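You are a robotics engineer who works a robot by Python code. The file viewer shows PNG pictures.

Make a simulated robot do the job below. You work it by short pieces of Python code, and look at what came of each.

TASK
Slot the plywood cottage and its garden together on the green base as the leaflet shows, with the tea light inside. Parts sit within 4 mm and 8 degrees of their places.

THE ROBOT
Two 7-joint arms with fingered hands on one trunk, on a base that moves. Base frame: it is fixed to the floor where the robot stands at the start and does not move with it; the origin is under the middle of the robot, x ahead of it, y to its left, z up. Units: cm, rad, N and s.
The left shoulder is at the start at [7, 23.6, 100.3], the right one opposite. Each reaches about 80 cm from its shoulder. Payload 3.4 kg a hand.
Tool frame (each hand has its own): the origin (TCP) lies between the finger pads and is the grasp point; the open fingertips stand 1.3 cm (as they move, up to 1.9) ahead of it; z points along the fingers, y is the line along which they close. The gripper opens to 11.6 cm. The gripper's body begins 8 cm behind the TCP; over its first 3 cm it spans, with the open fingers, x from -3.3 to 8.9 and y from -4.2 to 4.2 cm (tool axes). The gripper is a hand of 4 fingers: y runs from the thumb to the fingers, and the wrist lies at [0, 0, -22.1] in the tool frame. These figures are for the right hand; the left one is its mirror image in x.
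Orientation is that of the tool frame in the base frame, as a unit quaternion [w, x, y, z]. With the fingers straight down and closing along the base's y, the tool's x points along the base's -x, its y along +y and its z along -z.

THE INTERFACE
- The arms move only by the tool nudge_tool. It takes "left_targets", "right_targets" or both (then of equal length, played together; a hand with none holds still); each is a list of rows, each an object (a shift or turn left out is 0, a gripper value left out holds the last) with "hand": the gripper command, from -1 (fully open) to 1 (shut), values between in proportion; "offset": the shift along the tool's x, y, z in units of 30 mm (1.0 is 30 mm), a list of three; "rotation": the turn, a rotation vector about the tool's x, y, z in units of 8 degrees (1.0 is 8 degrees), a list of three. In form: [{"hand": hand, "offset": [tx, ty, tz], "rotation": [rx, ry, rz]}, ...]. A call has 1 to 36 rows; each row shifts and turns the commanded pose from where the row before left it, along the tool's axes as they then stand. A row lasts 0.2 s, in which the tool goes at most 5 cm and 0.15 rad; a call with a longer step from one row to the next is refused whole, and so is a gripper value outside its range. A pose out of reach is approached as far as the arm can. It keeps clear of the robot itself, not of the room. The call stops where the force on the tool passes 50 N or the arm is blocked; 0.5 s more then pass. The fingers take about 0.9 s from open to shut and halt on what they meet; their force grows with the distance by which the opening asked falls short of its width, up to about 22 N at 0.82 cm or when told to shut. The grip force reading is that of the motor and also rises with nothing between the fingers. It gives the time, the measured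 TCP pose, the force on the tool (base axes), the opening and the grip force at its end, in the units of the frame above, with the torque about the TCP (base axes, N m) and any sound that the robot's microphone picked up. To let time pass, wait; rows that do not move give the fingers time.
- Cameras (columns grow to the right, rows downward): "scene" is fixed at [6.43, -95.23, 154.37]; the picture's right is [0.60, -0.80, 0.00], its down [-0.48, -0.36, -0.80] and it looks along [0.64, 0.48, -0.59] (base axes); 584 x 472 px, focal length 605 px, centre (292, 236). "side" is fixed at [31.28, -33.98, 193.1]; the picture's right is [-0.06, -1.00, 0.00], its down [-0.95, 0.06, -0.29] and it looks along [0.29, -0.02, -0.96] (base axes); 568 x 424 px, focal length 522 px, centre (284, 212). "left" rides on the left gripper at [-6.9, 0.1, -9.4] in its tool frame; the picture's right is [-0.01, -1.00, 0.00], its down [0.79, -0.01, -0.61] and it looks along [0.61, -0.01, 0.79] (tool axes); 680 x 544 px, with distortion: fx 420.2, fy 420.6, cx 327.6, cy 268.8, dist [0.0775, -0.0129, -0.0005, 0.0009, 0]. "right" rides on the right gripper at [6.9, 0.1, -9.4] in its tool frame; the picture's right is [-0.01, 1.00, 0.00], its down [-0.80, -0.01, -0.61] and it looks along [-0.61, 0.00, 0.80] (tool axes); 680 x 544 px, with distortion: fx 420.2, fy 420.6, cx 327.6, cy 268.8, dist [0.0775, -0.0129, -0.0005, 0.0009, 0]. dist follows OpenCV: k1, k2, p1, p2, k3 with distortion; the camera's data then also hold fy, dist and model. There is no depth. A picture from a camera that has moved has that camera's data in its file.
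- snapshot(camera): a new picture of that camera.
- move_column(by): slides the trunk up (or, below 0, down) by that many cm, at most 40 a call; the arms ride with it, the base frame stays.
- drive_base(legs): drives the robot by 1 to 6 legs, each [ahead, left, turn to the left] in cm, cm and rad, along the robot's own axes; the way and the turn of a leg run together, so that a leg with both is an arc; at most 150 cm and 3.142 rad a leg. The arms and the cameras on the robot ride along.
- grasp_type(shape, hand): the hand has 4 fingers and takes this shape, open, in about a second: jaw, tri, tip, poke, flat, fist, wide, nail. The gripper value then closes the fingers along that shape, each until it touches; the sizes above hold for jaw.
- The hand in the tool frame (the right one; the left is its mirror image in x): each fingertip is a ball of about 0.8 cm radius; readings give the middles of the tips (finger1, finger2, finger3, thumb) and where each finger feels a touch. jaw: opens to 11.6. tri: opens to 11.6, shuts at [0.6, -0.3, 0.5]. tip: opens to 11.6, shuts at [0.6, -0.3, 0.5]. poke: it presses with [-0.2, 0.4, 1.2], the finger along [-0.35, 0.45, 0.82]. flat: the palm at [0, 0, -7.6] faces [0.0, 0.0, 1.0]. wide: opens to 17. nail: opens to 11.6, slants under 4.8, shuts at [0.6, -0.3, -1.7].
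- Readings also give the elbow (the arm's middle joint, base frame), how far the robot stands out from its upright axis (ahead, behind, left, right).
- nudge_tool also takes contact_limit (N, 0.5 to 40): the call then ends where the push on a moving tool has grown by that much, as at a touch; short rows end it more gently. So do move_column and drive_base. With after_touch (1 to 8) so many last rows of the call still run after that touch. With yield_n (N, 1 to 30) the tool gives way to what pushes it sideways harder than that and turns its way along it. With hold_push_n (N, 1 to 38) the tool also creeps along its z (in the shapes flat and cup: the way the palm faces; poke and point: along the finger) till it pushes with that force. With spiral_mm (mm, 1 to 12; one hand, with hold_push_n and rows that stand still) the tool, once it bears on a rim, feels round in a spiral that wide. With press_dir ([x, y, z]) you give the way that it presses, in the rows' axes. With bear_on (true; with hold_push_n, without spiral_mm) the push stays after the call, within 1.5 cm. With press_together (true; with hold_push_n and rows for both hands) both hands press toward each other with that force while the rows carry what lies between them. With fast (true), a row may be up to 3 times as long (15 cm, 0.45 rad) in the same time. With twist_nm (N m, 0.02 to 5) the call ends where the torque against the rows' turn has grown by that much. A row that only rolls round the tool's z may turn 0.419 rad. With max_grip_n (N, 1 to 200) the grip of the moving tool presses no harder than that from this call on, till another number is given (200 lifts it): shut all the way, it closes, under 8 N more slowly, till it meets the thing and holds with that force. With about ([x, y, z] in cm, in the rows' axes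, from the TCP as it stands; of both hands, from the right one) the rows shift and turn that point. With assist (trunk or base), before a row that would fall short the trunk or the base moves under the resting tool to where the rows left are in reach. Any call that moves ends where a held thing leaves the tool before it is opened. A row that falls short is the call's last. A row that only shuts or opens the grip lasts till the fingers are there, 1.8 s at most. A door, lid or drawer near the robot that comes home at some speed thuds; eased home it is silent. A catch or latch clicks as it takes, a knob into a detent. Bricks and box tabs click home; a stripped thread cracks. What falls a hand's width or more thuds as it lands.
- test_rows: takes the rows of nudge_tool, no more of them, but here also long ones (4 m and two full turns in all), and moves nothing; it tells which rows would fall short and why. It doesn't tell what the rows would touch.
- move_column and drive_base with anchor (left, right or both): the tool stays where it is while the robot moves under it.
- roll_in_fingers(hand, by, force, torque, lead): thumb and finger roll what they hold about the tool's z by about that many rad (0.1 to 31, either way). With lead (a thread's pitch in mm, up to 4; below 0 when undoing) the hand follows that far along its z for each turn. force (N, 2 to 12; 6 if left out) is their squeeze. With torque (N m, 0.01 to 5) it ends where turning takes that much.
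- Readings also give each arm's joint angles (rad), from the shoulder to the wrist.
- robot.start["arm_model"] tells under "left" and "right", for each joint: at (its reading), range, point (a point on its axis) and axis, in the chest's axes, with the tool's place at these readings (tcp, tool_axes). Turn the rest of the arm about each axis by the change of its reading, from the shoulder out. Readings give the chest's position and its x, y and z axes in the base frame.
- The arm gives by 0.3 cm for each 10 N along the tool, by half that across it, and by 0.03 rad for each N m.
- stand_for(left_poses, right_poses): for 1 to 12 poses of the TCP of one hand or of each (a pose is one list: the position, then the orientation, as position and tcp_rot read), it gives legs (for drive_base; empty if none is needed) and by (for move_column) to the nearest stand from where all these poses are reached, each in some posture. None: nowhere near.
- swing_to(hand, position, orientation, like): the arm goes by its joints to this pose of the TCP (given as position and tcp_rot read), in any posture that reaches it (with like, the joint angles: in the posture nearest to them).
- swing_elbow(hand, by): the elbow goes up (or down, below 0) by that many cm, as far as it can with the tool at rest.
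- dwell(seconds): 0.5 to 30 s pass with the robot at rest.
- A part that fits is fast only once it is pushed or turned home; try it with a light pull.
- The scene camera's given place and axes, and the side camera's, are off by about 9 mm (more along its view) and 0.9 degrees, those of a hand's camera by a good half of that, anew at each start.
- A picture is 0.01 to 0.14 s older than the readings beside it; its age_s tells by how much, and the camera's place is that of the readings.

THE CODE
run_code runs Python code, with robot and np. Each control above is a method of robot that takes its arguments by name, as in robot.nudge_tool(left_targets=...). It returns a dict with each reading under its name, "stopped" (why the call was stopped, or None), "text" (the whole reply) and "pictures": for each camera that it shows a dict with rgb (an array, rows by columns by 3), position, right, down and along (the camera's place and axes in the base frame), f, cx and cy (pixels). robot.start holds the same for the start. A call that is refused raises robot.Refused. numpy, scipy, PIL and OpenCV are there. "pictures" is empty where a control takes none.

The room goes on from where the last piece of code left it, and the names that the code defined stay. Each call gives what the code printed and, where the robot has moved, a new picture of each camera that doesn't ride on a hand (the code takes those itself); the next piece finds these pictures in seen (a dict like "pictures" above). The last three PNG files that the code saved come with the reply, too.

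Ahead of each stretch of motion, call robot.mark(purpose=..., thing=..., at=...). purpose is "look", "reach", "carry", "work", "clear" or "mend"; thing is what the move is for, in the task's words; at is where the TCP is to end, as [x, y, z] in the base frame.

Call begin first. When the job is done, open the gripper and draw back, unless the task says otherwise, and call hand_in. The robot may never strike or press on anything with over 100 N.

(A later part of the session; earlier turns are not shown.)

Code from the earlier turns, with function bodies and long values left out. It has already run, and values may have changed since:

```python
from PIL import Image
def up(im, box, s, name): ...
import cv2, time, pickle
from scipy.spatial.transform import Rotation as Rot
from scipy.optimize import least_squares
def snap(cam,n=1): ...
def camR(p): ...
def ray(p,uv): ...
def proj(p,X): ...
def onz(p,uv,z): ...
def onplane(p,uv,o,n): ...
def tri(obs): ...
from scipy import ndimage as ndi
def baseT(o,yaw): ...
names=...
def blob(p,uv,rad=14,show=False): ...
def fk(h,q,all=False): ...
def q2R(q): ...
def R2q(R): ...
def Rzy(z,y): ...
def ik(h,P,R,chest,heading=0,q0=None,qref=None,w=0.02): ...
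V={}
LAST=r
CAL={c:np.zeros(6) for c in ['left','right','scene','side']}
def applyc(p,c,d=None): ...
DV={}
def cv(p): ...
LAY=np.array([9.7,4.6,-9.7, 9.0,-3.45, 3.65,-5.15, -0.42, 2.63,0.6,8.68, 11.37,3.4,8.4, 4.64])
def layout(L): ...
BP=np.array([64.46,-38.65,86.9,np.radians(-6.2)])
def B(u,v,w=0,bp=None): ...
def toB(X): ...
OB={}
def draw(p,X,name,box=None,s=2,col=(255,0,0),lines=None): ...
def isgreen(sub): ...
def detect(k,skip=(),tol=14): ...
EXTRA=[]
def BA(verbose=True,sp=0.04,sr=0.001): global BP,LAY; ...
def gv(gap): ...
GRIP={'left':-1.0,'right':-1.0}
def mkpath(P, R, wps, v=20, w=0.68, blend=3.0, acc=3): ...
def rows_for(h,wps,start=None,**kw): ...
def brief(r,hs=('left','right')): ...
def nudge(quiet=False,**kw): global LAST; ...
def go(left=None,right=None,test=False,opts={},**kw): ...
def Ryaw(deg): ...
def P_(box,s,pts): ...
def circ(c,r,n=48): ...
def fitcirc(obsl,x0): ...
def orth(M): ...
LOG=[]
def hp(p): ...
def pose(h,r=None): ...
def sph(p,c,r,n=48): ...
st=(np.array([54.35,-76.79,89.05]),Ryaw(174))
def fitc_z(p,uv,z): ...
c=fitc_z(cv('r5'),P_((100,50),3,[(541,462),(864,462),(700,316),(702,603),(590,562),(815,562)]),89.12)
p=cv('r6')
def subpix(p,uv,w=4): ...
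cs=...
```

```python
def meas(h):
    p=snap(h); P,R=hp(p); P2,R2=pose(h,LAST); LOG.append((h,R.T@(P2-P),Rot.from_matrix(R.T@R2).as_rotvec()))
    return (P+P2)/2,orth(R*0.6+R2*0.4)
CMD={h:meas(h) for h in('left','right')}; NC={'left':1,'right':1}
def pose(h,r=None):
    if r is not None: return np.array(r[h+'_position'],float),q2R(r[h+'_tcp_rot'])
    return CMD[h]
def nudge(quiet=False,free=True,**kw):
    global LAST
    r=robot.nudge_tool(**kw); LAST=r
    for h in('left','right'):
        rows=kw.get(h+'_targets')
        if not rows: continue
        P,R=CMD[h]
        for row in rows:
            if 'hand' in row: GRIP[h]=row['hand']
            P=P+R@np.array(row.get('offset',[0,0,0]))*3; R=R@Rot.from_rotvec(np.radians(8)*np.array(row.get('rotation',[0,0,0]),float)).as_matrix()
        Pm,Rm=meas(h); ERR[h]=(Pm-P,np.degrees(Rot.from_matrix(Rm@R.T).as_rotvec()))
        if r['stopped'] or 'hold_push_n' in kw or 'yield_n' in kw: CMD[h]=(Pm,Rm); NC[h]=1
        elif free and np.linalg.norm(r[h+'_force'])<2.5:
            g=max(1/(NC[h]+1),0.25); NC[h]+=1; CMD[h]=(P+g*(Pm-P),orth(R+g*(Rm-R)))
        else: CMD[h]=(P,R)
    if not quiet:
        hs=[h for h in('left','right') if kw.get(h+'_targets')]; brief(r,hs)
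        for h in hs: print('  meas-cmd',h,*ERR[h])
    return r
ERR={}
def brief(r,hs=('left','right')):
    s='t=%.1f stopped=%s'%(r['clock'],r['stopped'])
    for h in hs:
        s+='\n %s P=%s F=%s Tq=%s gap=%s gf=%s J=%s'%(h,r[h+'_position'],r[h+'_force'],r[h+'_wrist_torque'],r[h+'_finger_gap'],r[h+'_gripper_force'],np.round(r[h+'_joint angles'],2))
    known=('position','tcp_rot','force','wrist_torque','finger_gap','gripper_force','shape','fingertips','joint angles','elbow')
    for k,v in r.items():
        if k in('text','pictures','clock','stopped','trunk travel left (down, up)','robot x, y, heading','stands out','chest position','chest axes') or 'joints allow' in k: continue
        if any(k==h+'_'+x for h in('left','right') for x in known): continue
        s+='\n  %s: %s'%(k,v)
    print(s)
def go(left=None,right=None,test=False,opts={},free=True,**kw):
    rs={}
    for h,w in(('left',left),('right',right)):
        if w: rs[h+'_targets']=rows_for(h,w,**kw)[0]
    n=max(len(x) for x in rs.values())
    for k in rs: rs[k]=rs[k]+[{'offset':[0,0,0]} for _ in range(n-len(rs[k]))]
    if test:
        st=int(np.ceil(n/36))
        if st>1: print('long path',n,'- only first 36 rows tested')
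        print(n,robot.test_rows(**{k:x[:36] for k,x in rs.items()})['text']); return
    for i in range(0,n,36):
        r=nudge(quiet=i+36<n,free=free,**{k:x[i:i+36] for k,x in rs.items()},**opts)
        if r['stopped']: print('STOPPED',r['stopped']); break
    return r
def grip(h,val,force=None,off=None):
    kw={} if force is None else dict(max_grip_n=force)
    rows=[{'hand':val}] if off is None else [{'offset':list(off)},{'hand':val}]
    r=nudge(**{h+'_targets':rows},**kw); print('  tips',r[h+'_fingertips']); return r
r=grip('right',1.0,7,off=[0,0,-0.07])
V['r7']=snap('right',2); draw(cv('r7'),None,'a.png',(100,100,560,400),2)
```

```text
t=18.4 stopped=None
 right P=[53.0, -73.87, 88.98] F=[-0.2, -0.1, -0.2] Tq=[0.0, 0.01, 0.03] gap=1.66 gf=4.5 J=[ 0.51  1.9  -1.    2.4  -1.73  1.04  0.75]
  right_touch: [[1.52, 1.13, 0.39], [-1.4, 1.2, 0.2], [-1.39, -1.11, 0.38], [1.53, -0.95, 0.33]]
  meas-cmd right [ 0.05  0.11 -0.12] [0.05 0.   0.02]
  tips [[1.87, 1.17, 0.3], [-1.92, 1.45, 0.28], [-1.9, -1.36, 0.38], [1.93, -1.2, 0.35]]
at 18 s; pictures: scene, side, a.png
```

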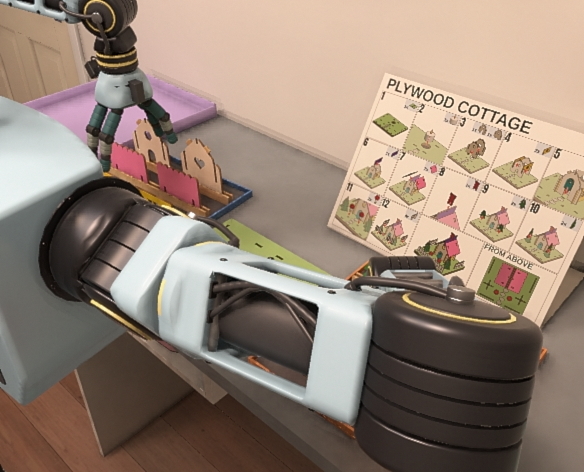

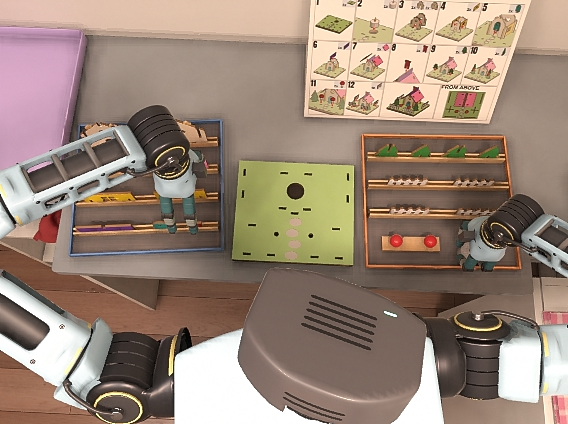

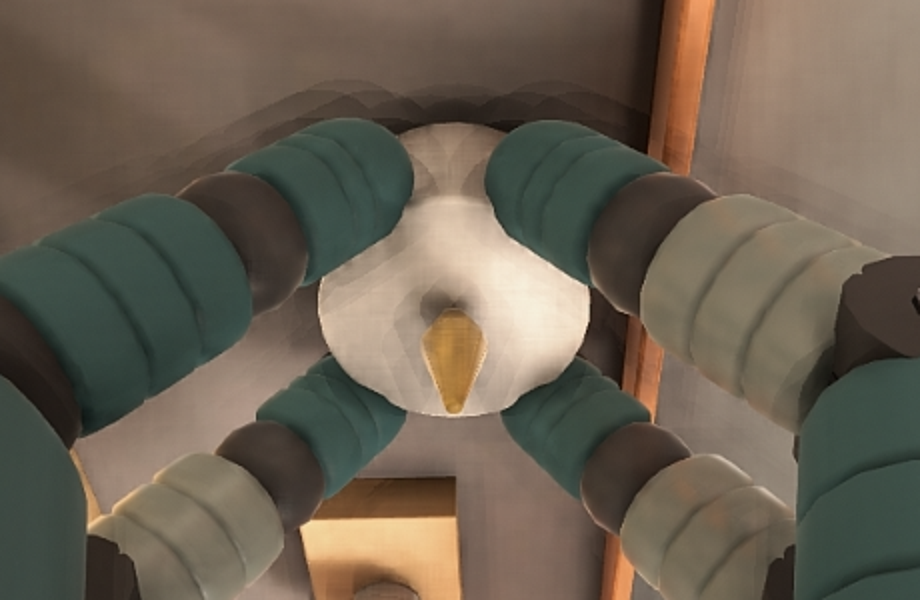

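```python
P,R=pose('right'); T=B(0,5,0)
robot.mark(purpose="carry",thing="tea light",at=[T[0],T[1],89.4])
r=go(right=[(P+[0,0,7.5],R),((T[0],T[1],96.5),Ryaw(173.8)),((T[0],T[1],91.6),Ryaw(173.8))],v=18,blend=2.5)
V['r8']=snap('right',4); V['l4']=snap('left',4)
Image.fromarray(np.hstack([V['l4']['rgb'],V['r8']['rgb']])).save('a.png')
```

```text
t=23.0 stopped=None
 right P=[68.56, -39.19, 91.87] F=[-0.4, 0.0, 0.4] Tq=[0.01, -0.01, 0.0] gap=1.6 gf=4.9 J=[ 1.22  0.37 -1.37  1.7  -1.89  1.67  1.39]
  right_touch: [[1.59, 1.14, 0.31], [-1.37, 1.06, 0.27], [-1.39, -1.02, 0.31], [1.52, -1.02, 0.42]]
  meas-cmd right [0.23 0.   0.23] [0.08 0.17 0.14]
at 23 s; pictures: scene, side, a.png
```

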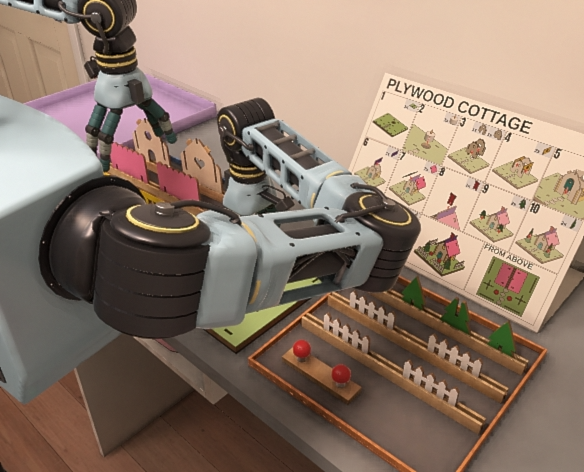

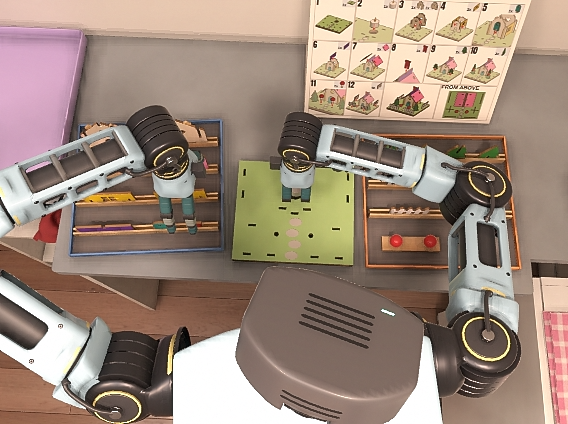

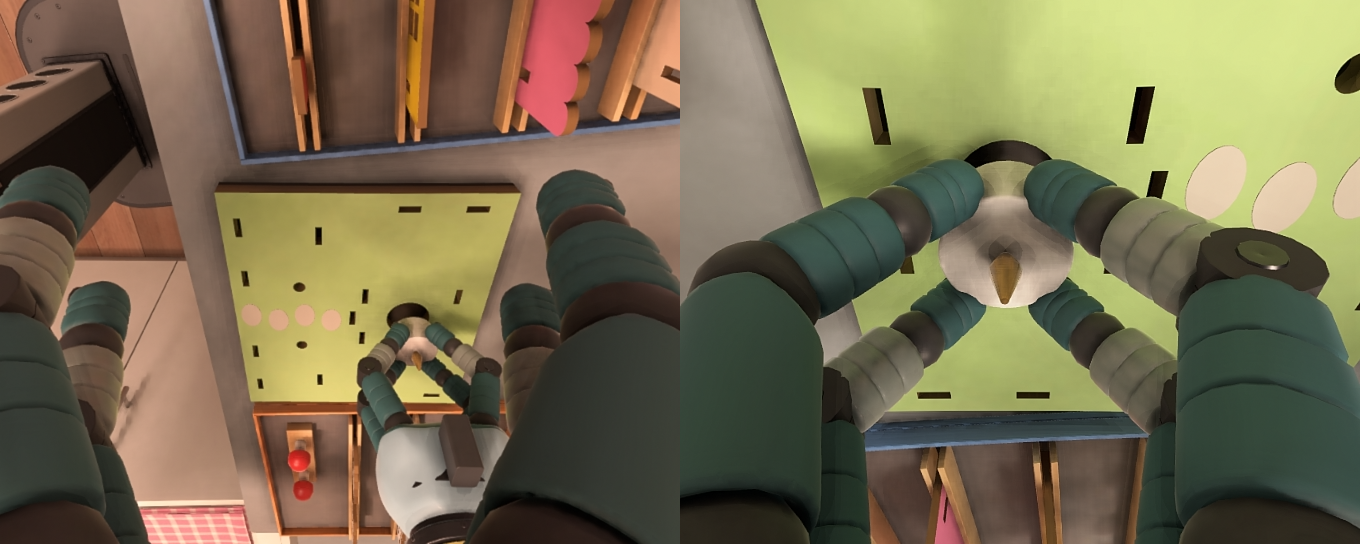

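```python
print(toB(onz(cv('r8'),[(182.5,88),(200.5,88),(211,144),(194,144),(456,87),(475,86),(464,143),(446,144)],BP[2])))
SL=(1.7,0.46)
def slotpoly(n,L=None):
    c=dict(zip(names,layout(LAY)))[n]
    if n.startswith('mush') or n=='tea':
        a=np.linspace(0,2*np.pi,17); rr=1.87 if n=='tea' else 0.5; q=np.c_[np.cos(a),np.sin(a)]*rr
    else:
        a,b=(SL[1]/2,SL[0]/2) if n.startswith('sf') else (SL[0]/2,SL[1]/2); q=np.array([(-a,-b),(a,-b),(a,b),(-a,b),(-a,-b)])
    q=q+c; return B(q[:,0],q[:,1],0*q[:,0])
def samp(im,xy):
    return cv2.remap(im,xy[...,0].astype(np.float32),xy[...,1].astype(np.float32),cv2.INTER_CUBIC,borderMode=cv2.BORDER_REPLICATE)
def detect(k,skip=(),tol=10):
    p=cv(k); im=p['rgb'].astype(np.float32); H,W=im.shape[:2]; out={}; Lx=layout(LAY)
    gm=ndi.binary_erosion(isgreen(im)&(im[...,1]>0.55*np.percentile(im[...,1][isgreen(im)],70)),iterations=1).astype(np.float32)
    for n,c in zip(names,Lx):
        if n in skip or n=='tea': continue
        x=B(c[0],c[1],0); z=(x-p['position'])@p['along']
        if z<5 or abs((x-p['position'])@p['right'])>z or abs((x-p['position'])@p['down'])>z: continue
        a=proj(p,x)[0]; q=proj(p,slotpoly(n))
        if q.min()<3 or q[:,0].max()>W-4 or q[:,1].max()>H-4: continue
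        pts=[];nr=[];sid=[]
        for j,(q0,q1) in enumerate(zip(q[:-1],q[1:])):
            L=np.linalg.norm(q1-q0); d=(q1-q0)/L; nn=np.array([d[1],-d[0]]); nn*=np.sign(nn@((q0+q1)/2-a))
            m=max(int(L/2),1); ts=(np.arange(m)+.5)/m; ts=0.5+(ts-.5)*(max(L-3,0)/L if len(q)==5 else 1)
            for t in ts: pts.append(q0+(q1-q0)*t); nr.append(nn); sid.append(j if len(q)==5 else j//4)
        pts=np.array(pts);nr=np.array(nr);sid=np.array(sid); wt=1/np.bincount(sid)[sid]
        G=im[...,1]; off=np.stack(np.meshgrid(np.arange(-tol,tol+1),np.arange(-tol,tol+1)),-1).reshape(-1,2)
        sc=((samp(G,pts[None]+off[:,None]+1.5*nr)-samp(G,pts[None]+off[:,None]-1.0*nr))*wt).sum(1); o=off[sc.argmax()].astype(float)
        ok=False
        for it in range(3):
            s=np.arange(-2.5,2.51,0.25); pr=samp(G,(pts+o)[:,None]+s[None,:,None]*nr[:,None]); gr=np.clip(np.diff(pr,axis=1),0,None)**2; sm=(s[1:]+s[:-1])/2
            e=(gr*sm).sum(1)/(gr.sum(1)+1e-9); con=pr[:,-1]-pr.min(1); good=(con>0.3*pr[:,-1])&(samp(gm,(pts+o+3.5*nr)[None])[0]>0.5)
            if min(good[sid==j].mean() for j in range(4))<0.6: break
            w=np.sqrt(wt*good); o=o+np.linalg.lstsq(nr*w[:,None],e*w,rcond=None)[0]; ok=it==2
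        if ok: out[n]=a+o
    OB[k]=out; return out
for k in ['r8','l4','l3','r3','l1','l2','r0']: print(k,list(detect(k)))
BA(sp=0.08,sr=0.0015)
draw(cv('r8'),None,'a.png',(100,0,680,430),2.4,lines=[slotpoly(n) for n in names])
up(V['l4']['rgb'],(370,290,470,380),10,'b.png')
up(V['r8']['rgb'],(240,130,420,320),6,'c.png')
```

```text
[[3.27 9.3  0.  ]
 [3.28 8.78 0.  ]
 [1.65 8.78 0.  ]
 [1.64 9.31 0.  ]
 [3.29 1.41 0.  ]
 [3.3  0.87 0.  ]
 [1.65 0.84 0.  ]
 [1.63 1.39 0.  ]]
r8 ['gfR', 'sfL1', 'sfL2']
l4 ['ff1', 'ff2', 'ff3', 'ff4', 'treeL', 'treeR', 'mushL', 'mushR', 'door', 'gfL', 'gfR', 'gbL', 'sfL1', 'sfL2', 'sfR2']
l3 ['ff1', 'ff2', 'ff3', 'ff4', 'treeL', 'treeR', 'mushL', 'mushR', 'door', 'gfL', 'gfR', 'gbL', 'gbR', 'sfL1', 'sfL2', 'sfR1', 'sfR2']
r3 ['ff3', 'ff4', 'treeR', 'mushR', 'door', 'gfR', 'gbR', 'sfR1', 'sfR2']
l1 ['ff1', 'ff2', 'ff3', 'ff4', 'treeL', 'treeR', 'mushL', 'mushR', 'door', 'gfL', 'gfR', 'sfR1']
l2 ['ff1', 'ff2', 'ff3', 'ff4', 'treeL', 'treeR', 'mushL', 'mushR', 'door', 'gfL', 'gfR', 'sfR1']
r0 ['ff1', 'ff2', 'ff3', 'ff4', 'treeL', 'treeR', 'mushL', 'mushR', 'door', 'gfL', 'gfR', 'gbL', 'gbR', 'sfL1', 'sfL2', 'sfR1', 'sfR2']
r0 17 rms 0.08 max sfR2 0.2 [-0.6  -0.5   0.56  0.65 -0.02  0.16]
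scene 18 rms 0.04 max ff2 0.1 
side 18 rms 0.08 max ff4 0.2 
l1 12 rms 0.05 max ff1 0.1 [-0.11  0.54 -1.23 -0.36 -0.12  0.03]
l2 12 rms 0.06 max gfR 0.2 [ 0.13  0.04 -0.42 -0.23 -0.04  0.05]
l3 17 rms 0.05 max gfL 0.1 [ 0.23 -0.69  0.26 -0.15  0.03 -0.23]
r3 9 rms 0.08 max gbR 0.2 [-0.73  0.02  0.05  0.15 -0.36 -0.53]
r8 3 rms 0.02 max sfL1 0.0 [ 0.04  0.29 -0.44 -0.27 -0.2   0.37]
l4 15 rms 0.06 max door 0.1 [0.27 0.56 1.24 0.24 0.63 0.13]
left [-0.07 -0.06  0.17  0.42 -0.11 -0.09] +- [0.07 0.1  0.12 0.08 0.18 0.23]
right [ 0.24 -0.22 -0.42  0.09  0.1   0.1 ] +- [0.08 0.11 0.12 0.1  0.19 0.23]
scene [ 0.14 -0.26  0.03 -0.49 -0.2   1.35] +- [0.1  0.14 0.11 0.25 0.28 0.29]
side [ 0.2   0.27  0.03  0.09  0.18 -0.59] +- [0.23 0.22 0.15 0.43 0.45 0.35]
BP [ 63.37 -38.66  88.  ] -6.208852015264721 +- [0.07 0.06 0.29] 0.13734044764307693
LAY [ 9.52  4.5  -9.21  8.81 -3.    3.61 -4.7  -0.    2.6   1.    9.02 11.22  3.81  8.81  5.  ] +- 0.023679183463007847
at 23 s; pictures: a.png, b.png, c.png
```

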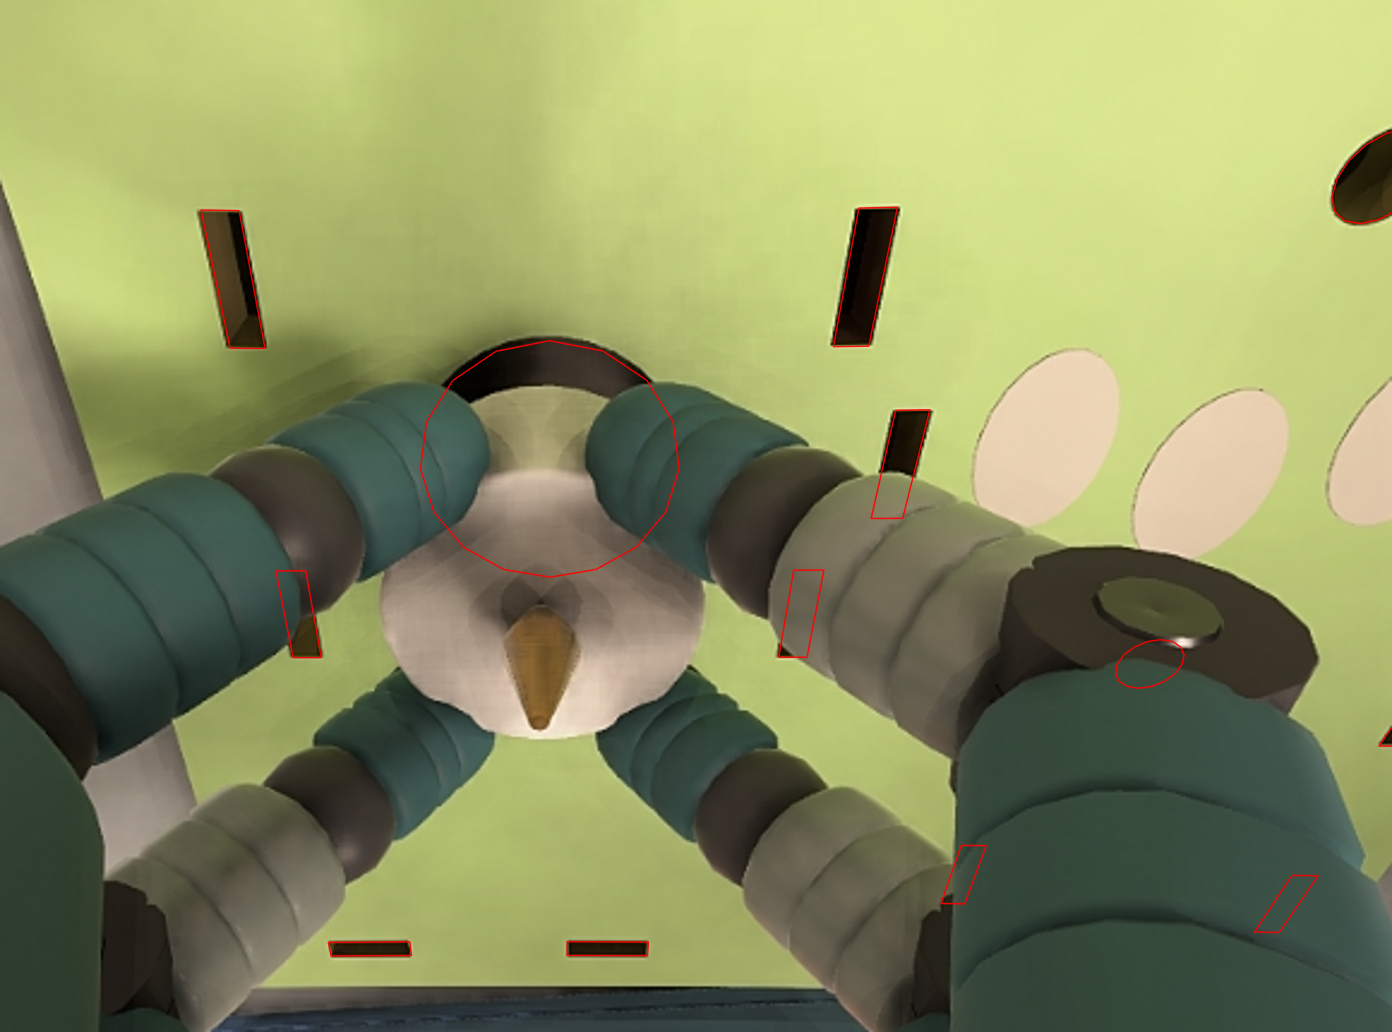

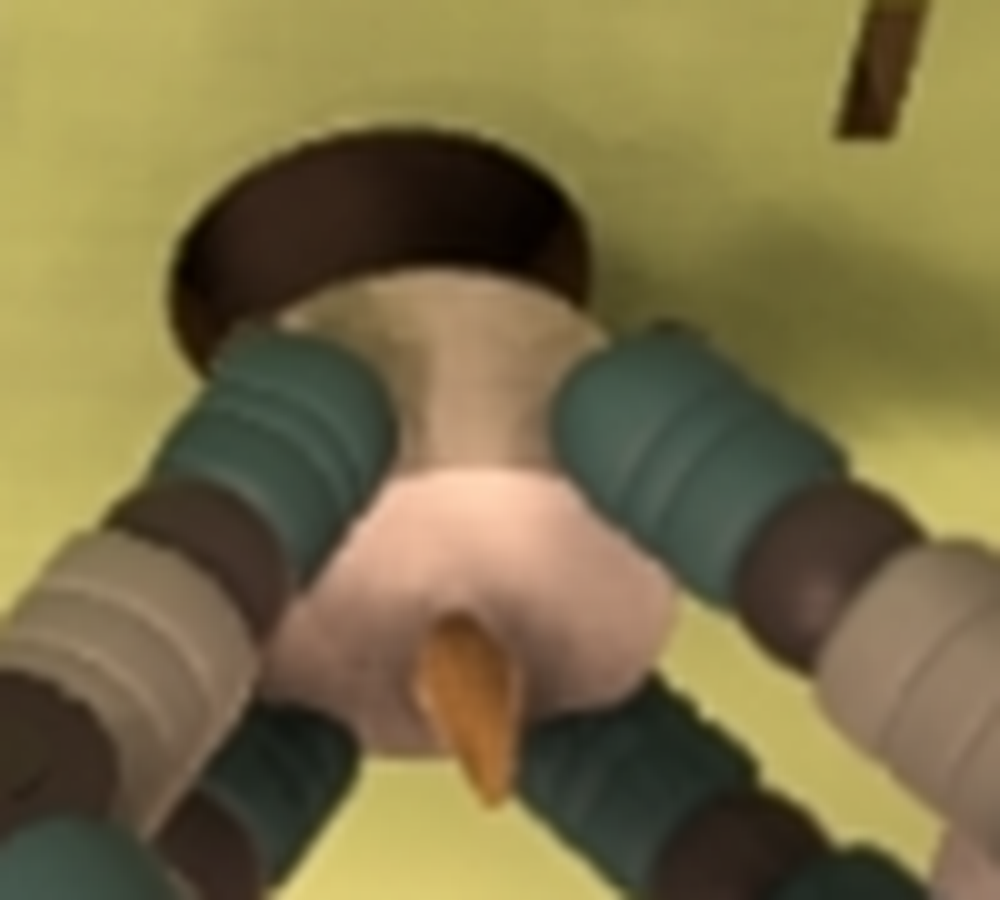

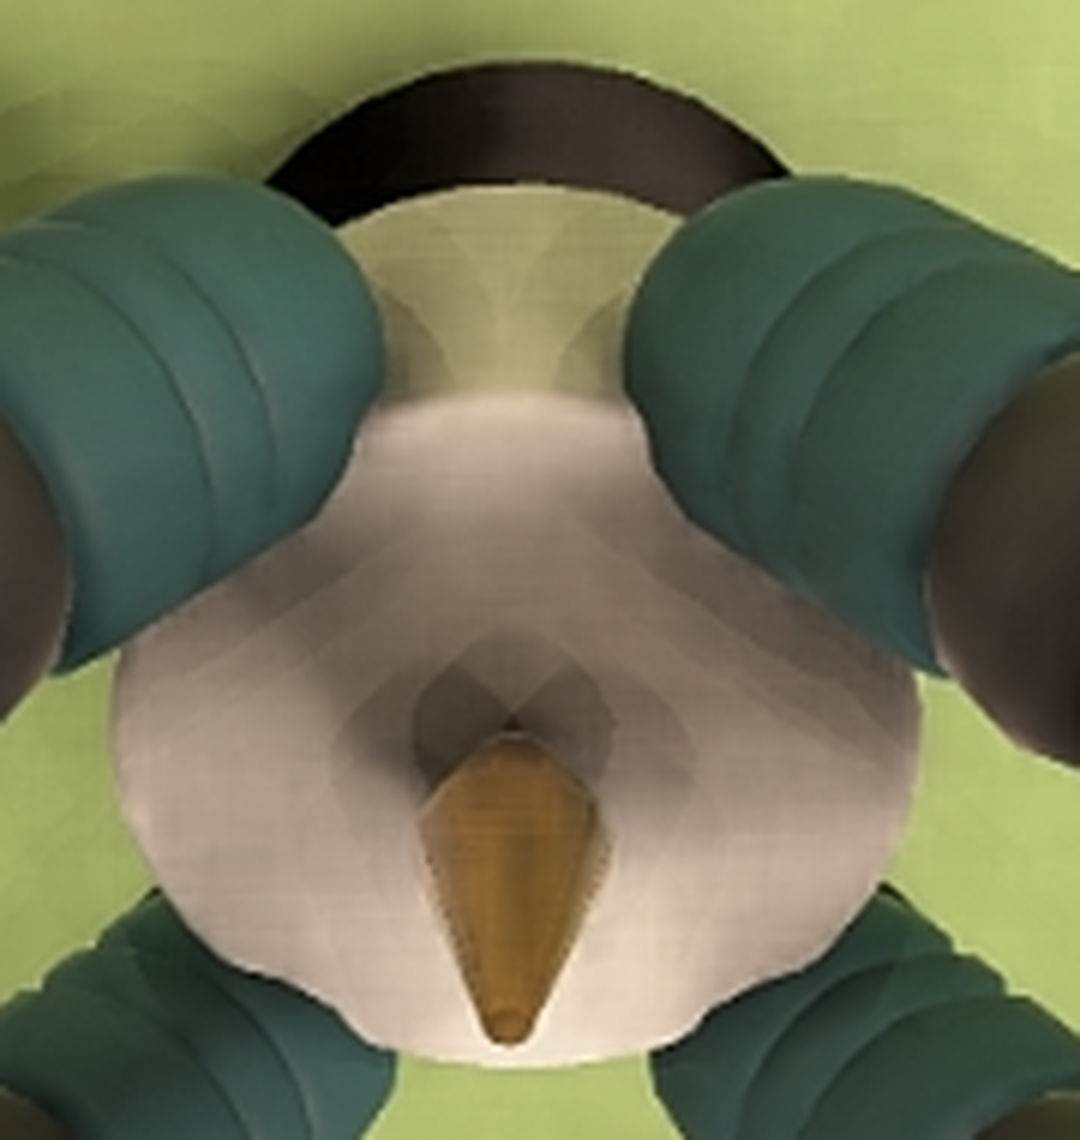

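```python
LAY0=np.array([9.5,4.5,-9.2,8.8,-3.0,3.6,-4.7,0,2.6,1.0,9.0,11.2,3.8,8.8,5.0]); SL=(1.7,0.5)
EXTRA[:]=[lambda cal,L,bp,dv,pts:(L-LAY0)/0.001]
LAY=LAY0.copy(); print(list(detect('r8')))
BA(sp=0.06,sr=0.0012)
X,e=tri([(cv('r8'),P_((240,130),6,(510,1026))),(cv('l4'),P_((370,290),10,(494,795)))]); print('flame tip',toB(X),e)
top=fitcirc([(cv('r8'),P_((240,130),6,[(110,730),(922,720),(510,1068),(150,875),(880,875),(420,1060),(610,1060)])),(cv('l4'),P_((370,290),10,[(678,605),(420,757),(655,668),(255,670)]))],np.r_[B(0,5,3.8),1.8]); print(toB(top[0][:3]),top)
bot=fitcirc([(cv('r8'),P_((240,130),6,[(340,226),(420,196),(520,185),(610,193),(685,215)])),(cv('l4'),P_((370,290),10,[(285,318),(360,283),(455,268),(540,287),(605,335)]))],np.r_[B(0,5,1.5),1.8]); print(toB(bot[0][:3]),bot)
print(toB(pose('right')[0]))
```

```text
['gfR', 'gbR', 'sfL1', 'sfL2']
r0 17 rms 0.08 max sfR2 0.2 [-0.5  -0.33  0.63  0.56 -0.04  0.03]
scene 18 rms 0.05 max ff2 0.1 
side 18 rms 0.08 max ff4 0.2 
l1 12 rms 0.06 max sfR1 0.1 [-0.13  0.64 -1.15 -0.33 -0.07 -0.03]
l2 12 rms 0.06 max gfR 0.2 [ 0.11  0.21 -0.39 -0.18  0.   -0.02]
l3 17 rms 0.06 max gfL 0.1 [ 0.39 -0.54  0.21 -0.1  -0.02 -0.15]
r3 9 rms 0.09 max ff4 0.2 [-0.92  0.06  0.01  0.18 -0.08 -0.41]
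r8 4 rms 0.06 max sfL2 0.1 [ 0.46  0.23 -0.54 -0.31 -0.41  0.38]
l4 15 rms 0.07 max sfR2 0.1 [0.4  0.44 1.24 0.21 0.58 0.19]
left [-0.08 -0.06  0.18  0.41 -0.09 -0.08] +- [0.06 0.09 0.1  0.07 0.18 0.23]
right [ 0.22 -0.24 -0.41  0.12  0.13  0.12] +- [0.06 0.09 0.1  0.08 0.18 0.23]
scene [ 0.14 -0.25  0.02 -0.55 -0.23  1.45] +- [0.1  0.13 0.1  0.22 0.27 0.2 ]
side [ 0.22  0.27  0.04  0.08  0.2  -0.49] +- [0.23 0.22 0.13 0.43 0.44 0.29]
BP [ 63.36 -38.65  88.05] -6.214874724699148 +- [0.04 0.05 0.28] 0.11852534825271352
LAY [ 9.5  4.5 -9.2  8.8 -3.   3.6 -4.7 -0.   2.6  1.   9.  11.2  3.8  8.8  5. ] +- 0.000989169889576288
flame tip [0.12 5.07 5.64] [array([-0.3,  0.1]), array([-0.1, -0. ])]
[0.05 5.08 3.83] (array([ 68.41, -39.25,  91.88,   1.82]), np.float64(0.06072201922220977))
[0.09 5.1  1.64] (array([ 68.42, -39.29,  89.69,   1.85]), np.float64(0.040474406285035514))
[-0.01  5.02  3.63]
at 23 s; pictures: none, as the robot has not moved
```

```python
def dB(du,dv,dw): return B(du,dv,dw)-B(0,0,0)
P,R=pose('right')
r=go(right=[(P+dB(-0.08,-0.09,-0.8),R),(P+dB(-0.08,-0.09,-2.9),R)],v=2.5,blend=0.3,acc=1,opts=dict(contact_limit=4))
print(toB(pose('right')[0]))
V['r9']=snap('right',2); V['l5']=snap('left',2)
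a=draw(cv('r9'),None,None,(200,100,460,360),3); b=draw(cv('l5'),None,None,(360,270,464,374),7.5)
Image.fromarray(np.hstack([a,b])).save('a.png')
```

```text
t=24.7 stopped=stopped in row 6 (right hand): the force on the tool changed by as much as was asked; the commanded pose now lies on the row's line, as far along as the tool got
 right P=[68.39, -39.14, 89.95] F=[-0.1, -1.1, 0.0] Tq=[0.04, 0.03, 0.03] gap=1.61 gf=5.1 J=[ 1.19  0.37 -1.39  1.69 -1.92  1.64  1.38]
  right_touch: [[1.55, 0.99, 0.25], [-1.46, 1.12, 0.36], [-1.44, -1.08, 0.31], [1.49, -1.09, 0.43]]
  stopped in row 6 (right hand): the force on the tool changed by as much as was asked; the commanded pose now lies on the row's line, as far along as the tool got
  meas-cmd right [0.07 0.06 1.22] [0.05 0.16 0.02]
STOPPED stopped in row 6 (right hand): the force on the tool changed by as much as was asked; the commanded pose now lies on the row's line, as far along as the tool got
[-0.16  5.    1.95]
at 25 s; pictures: scene, side, a.png
```

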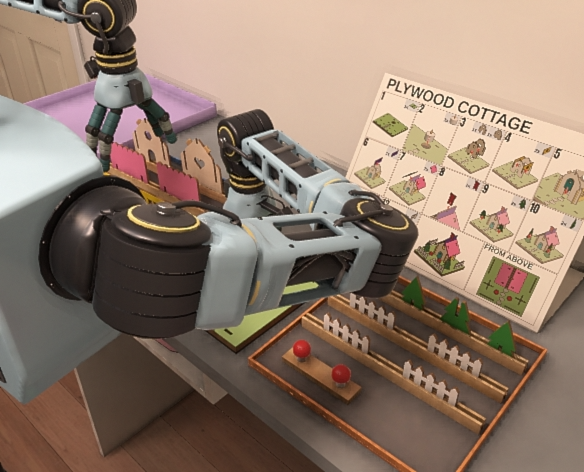

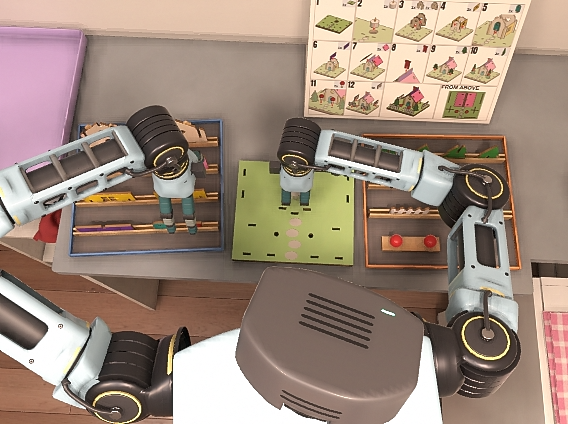

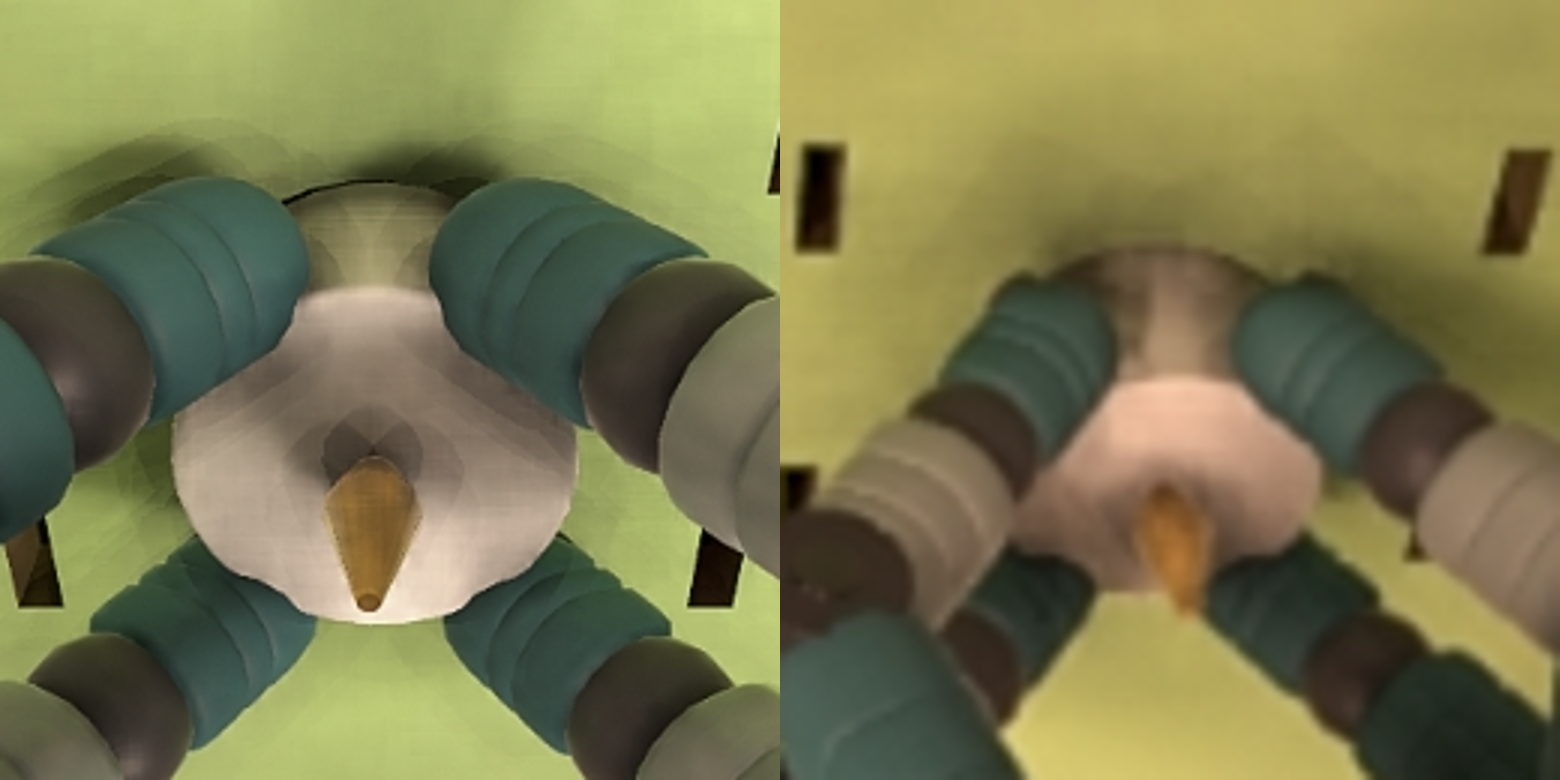

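```python
def pnp(k,skip=(),sp=0.08,sr=0.0015,tol=10,keep=True):
    DV.pop(k,None); ob=detect(k,skip,tol); Lx=layout(LAY); X=dict(zip(names,B(Lx[:,0],Lx[:,1],0*Lx[:,0]))); ns=list(ob)
    if not ns: print(k,'no features'); OB.pop(k); return cv(k)
    def f(d): 
        p=applyc(V[k],CAL[V[k]['cam']],d); return np.r_[((proj(p,[X[n] for n in ns])-np.array([ob[n] for n in ns]))/0.15).ravel(),d[:3]/sr,d[3:]/sp]
    s=least_squares(f,np.zeros(6),loss='soft_l1',f_scale=2.5); DV[k]=s.x
    print(k,ns,'max px %.2f'%(np.abs(s.fun[:-6]).max()*0.15),'d(mrad,mm)',s.x*[1000,1000,1000,10,10,10])
    if not keep: OB.pop(k)
    return cv(k)
a=pnp('r9'); b=pnp('l5')
X,e=tri([(a,P_((200,100),3,(369,601))),(b,P_((360,270),7.5,(1187-780,608)))]); print('flame tip',toB(X),e)
Image.fromarray(draw(a,None,None,(270,140,380,200),10,lines=[circ(B(0,5,0),1.9)])).save('a.png')
up(V['r9']['rgb'],(270,140,380,200),10,'b.png')
```

```text
r9 ['gfR', 'sfL1', 'sfL2'] max px 0.03 d(mrad,mm) [ 0.42 -0.61  2.57  0.13 -1.8  -0.14]
l5 ['ff1', 'ff2', 'ff3', 'ff4', 'treeL', 'treeR', 'mushL', 'mushR', 'door', 'gfL', 'gbL', 'sfL1', 'sfL2'] max px 0.14 d(mrad,mm) [0.31 0.86 0.81 0.41 0.61 0.08]
flame tip [0.02 4.97 3.83] [array([ 0.6, -0.1]), array([0.2, 0. ])]
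at 25 s; pictures: a.png, b.png
```

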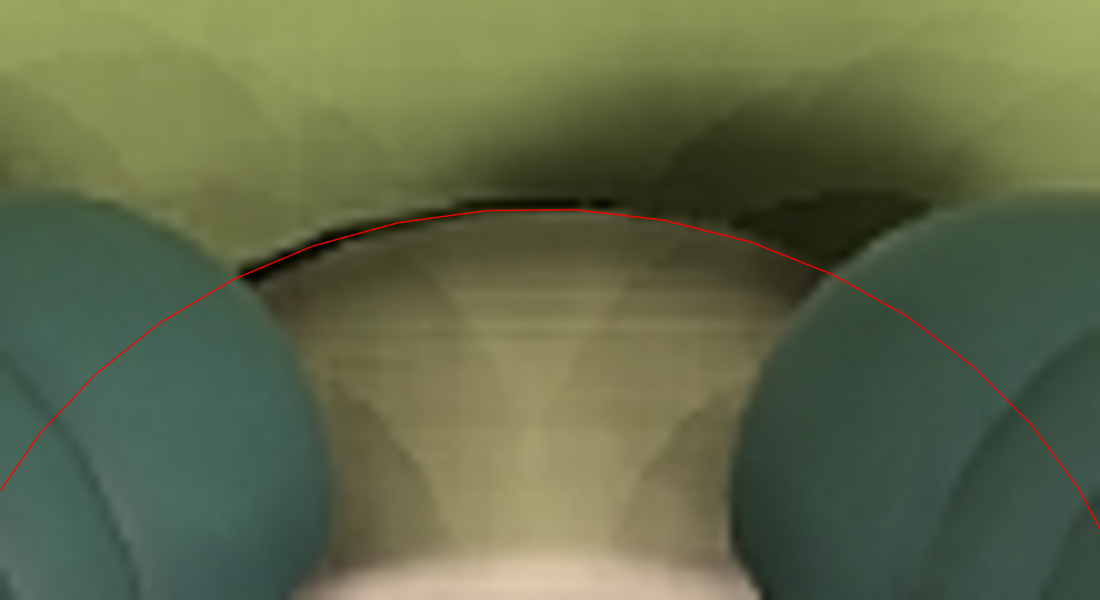

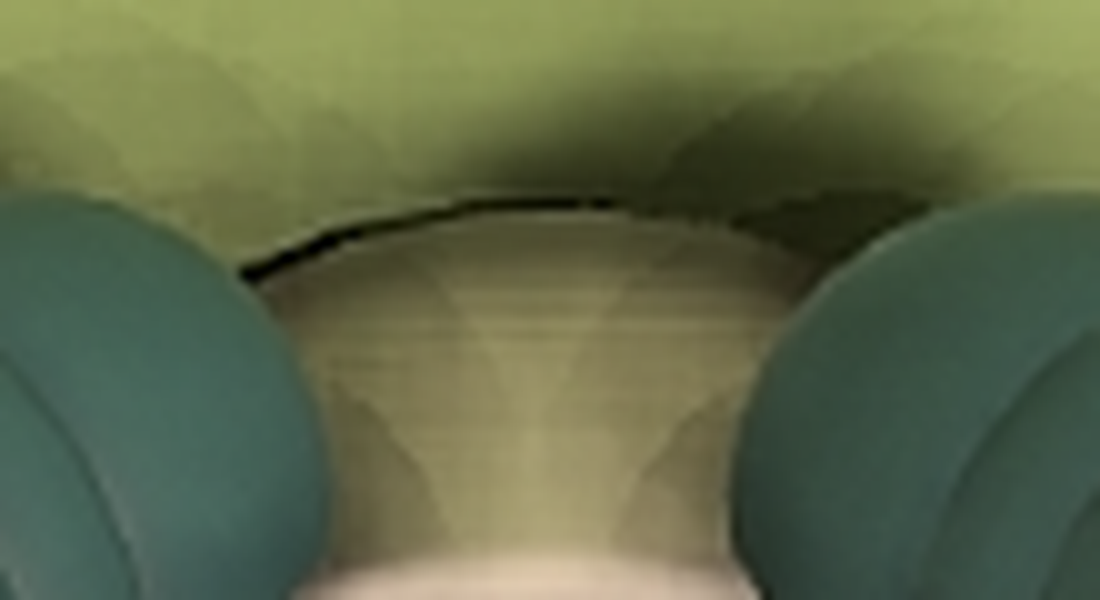

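```python
P,R=pose('right')
r=go(right=[(P+dB(0,0.02,-1.1),R)],v=1.5,acc=1,opts=dict(contact_limit=8))
print(toB(pose('right')[0]))
V['r10']=snap('right',2); V['l6']=snap('left',2)
a=draw(cv('r10'),None,None,(200,100,460,360),3); b=draw(cv('l6'),None,None,(360,270,464,374),7.5)
Image.fromarray(np.hstack([a,b])).save('a.png')
```

```text
t=26.1 stopped=None
 right P=[68.41, -39.09, 89.23] F=[1.7, -1.1, 5.4] Tq=[0.05, -0.1, -0.02] gap=1.6 gf=7.4 J=[ 1.18  0.37 -1.4   1.68 -1.93  1.62  1.38]
  right_touch: [[1.59, 1.19, 0.47], [-1.39, 1.12, 0.41], [-1.59, -1.2, 0.77], [1.66, -1.0, 0.35]]
  meas-cmd right [-0.03 -0.07  0.35] [ 0.14 -0.12  0.02]
[-0.16  5.02  0.85]
at 26 s; pictures: scene, side, a.png
```

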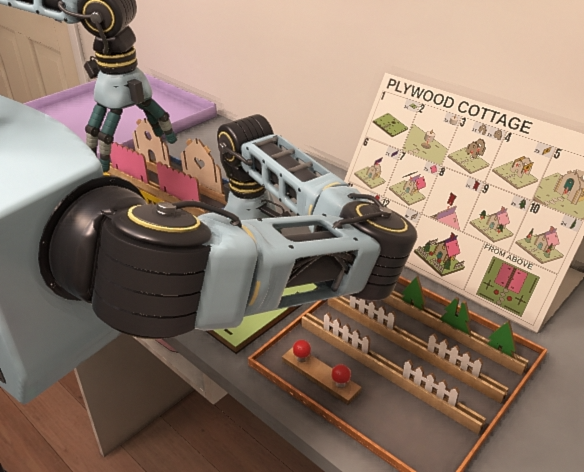

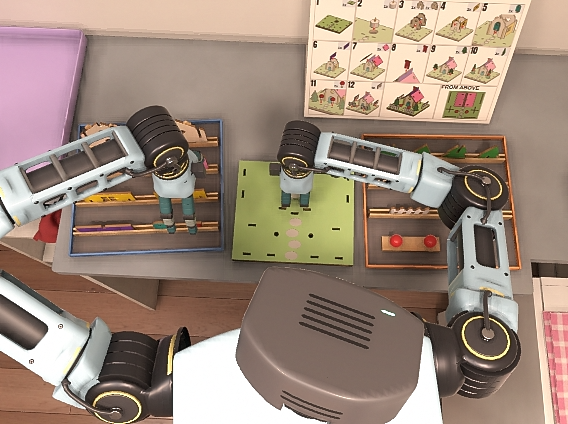

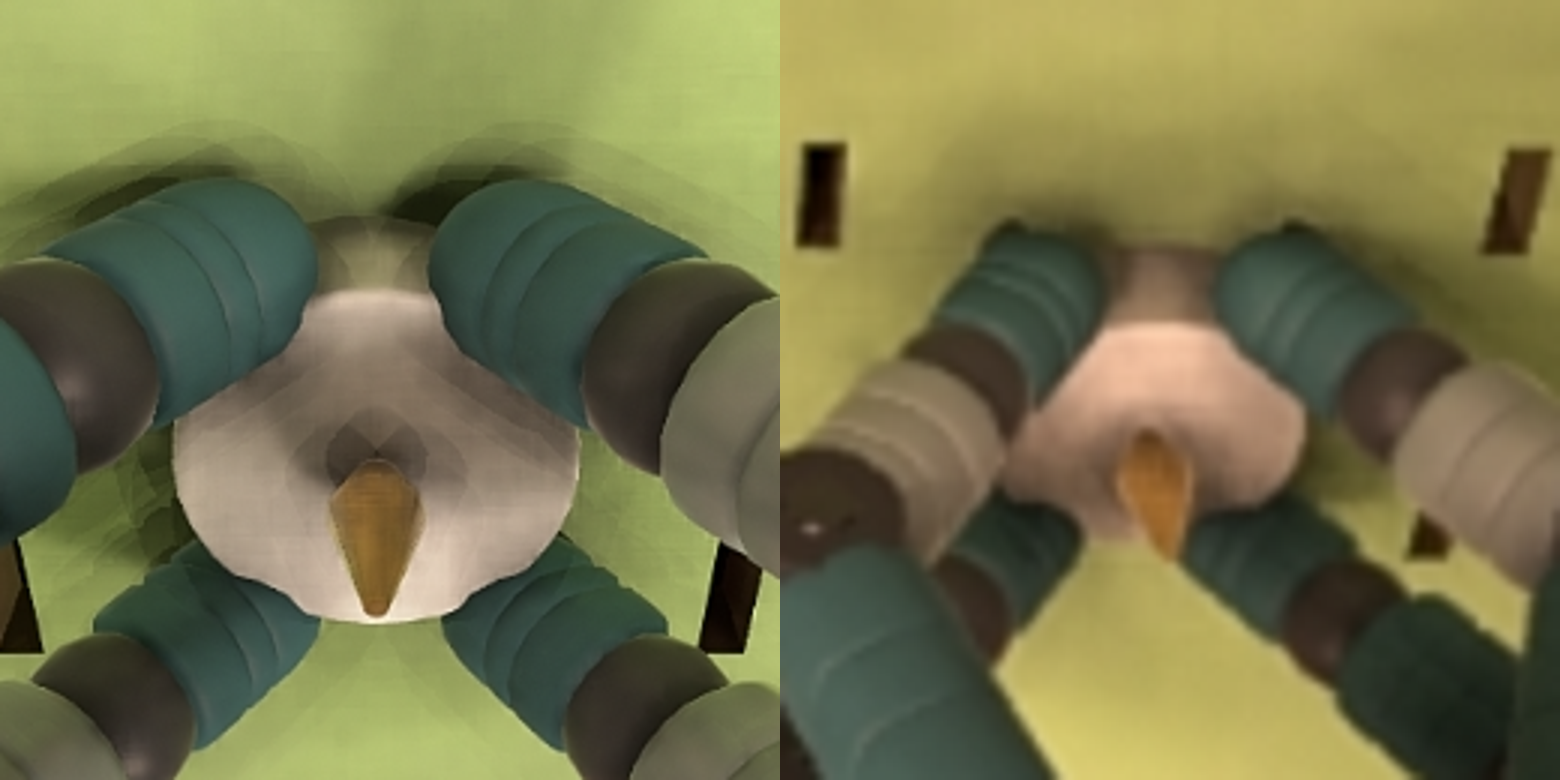

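```python
a=pnp('r10'); b=pnp('l6')
X,e=tri([(a,P_((200,100),3,(375,609))),(b,P_((360,270),7.5,(1171-780,553)))]); print('flame tip',toB(X),e)
P,R=pose('right')
robot.mark(purpose="clear",thing="tea light",at=list(P+[0,0,1.8]))
r=nudge(right_targets=[{'offset':[0,0,-0.13],'hand':gv(3.6)},{'offset':[0,0,0]},{'offset':[0,0,0]},{'offset':[0,0,-0.2]},{'offset':[0,0,-0.25]}])
V['r11']=snap('right',2); V['l7']=snap('left',2)
a=draw(pnp('r11'),None,None,(200,100,460,360),3); b=draw(pnp('l7'),None,None,(360,270,464,374),7.5)
Image.fromarray(np.hstack([a,b])).save('a.png')
```

```text
r10 ['gfR', 'gbR', 'sfL1', 'sfL2'] max px 0.10 d(mrad,mm) [-0.29  0.75  1.36  0.05  0.49 -0.47]
l6 ['ff1', 'ff2', 'ff3', 'ff4', 'treeL', 'treeR', 'mushL', 'mushR', 'door', 'gfL', 'sfL1', 'sfL2'] max px 0.11 d(mrad,mm) [0.44 0.51 0.72 0.25 0.51 0.32]
flame tip [-0.01  4.88  3.08] [array([ 0., -0.]), array([0., 0.])]
t=27.6 stopped=None
 right P=[68.07, -39.21, 90.62] F=[0.2, 0.6, -0.1] Tq=[-0.01, 0.01, 0.04] gap=3.59 gf=0.1 J=[ 1.2   0.37 -1.38  1.7  -1.9   1.66  1.4 ]
  meas-cmd right [-0.27 -0.07  0.01] [ 0.11 -0.12  0.02]
r11 ['gfR', 'gbR', 'sfL1', 'sfL2'] max px 0.05 d(mrad,mm) [-0.3   0.44  1.25 -0.42 -1.27  0.79]
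l7 ['ff1', 'ff2', 'ff3', 'ff4', 'treeL', 'treeR', 'mushL', 'mushR', 'door', 'gfL', 'gbL', 'sfL1', 'sfL2', 'sfR2'] max px 0.12 d(mrad,mm) [0.59 0.5  0.91 0.19 0.5  0.27]
at 28 s; pictures: scene, side, a.png
```

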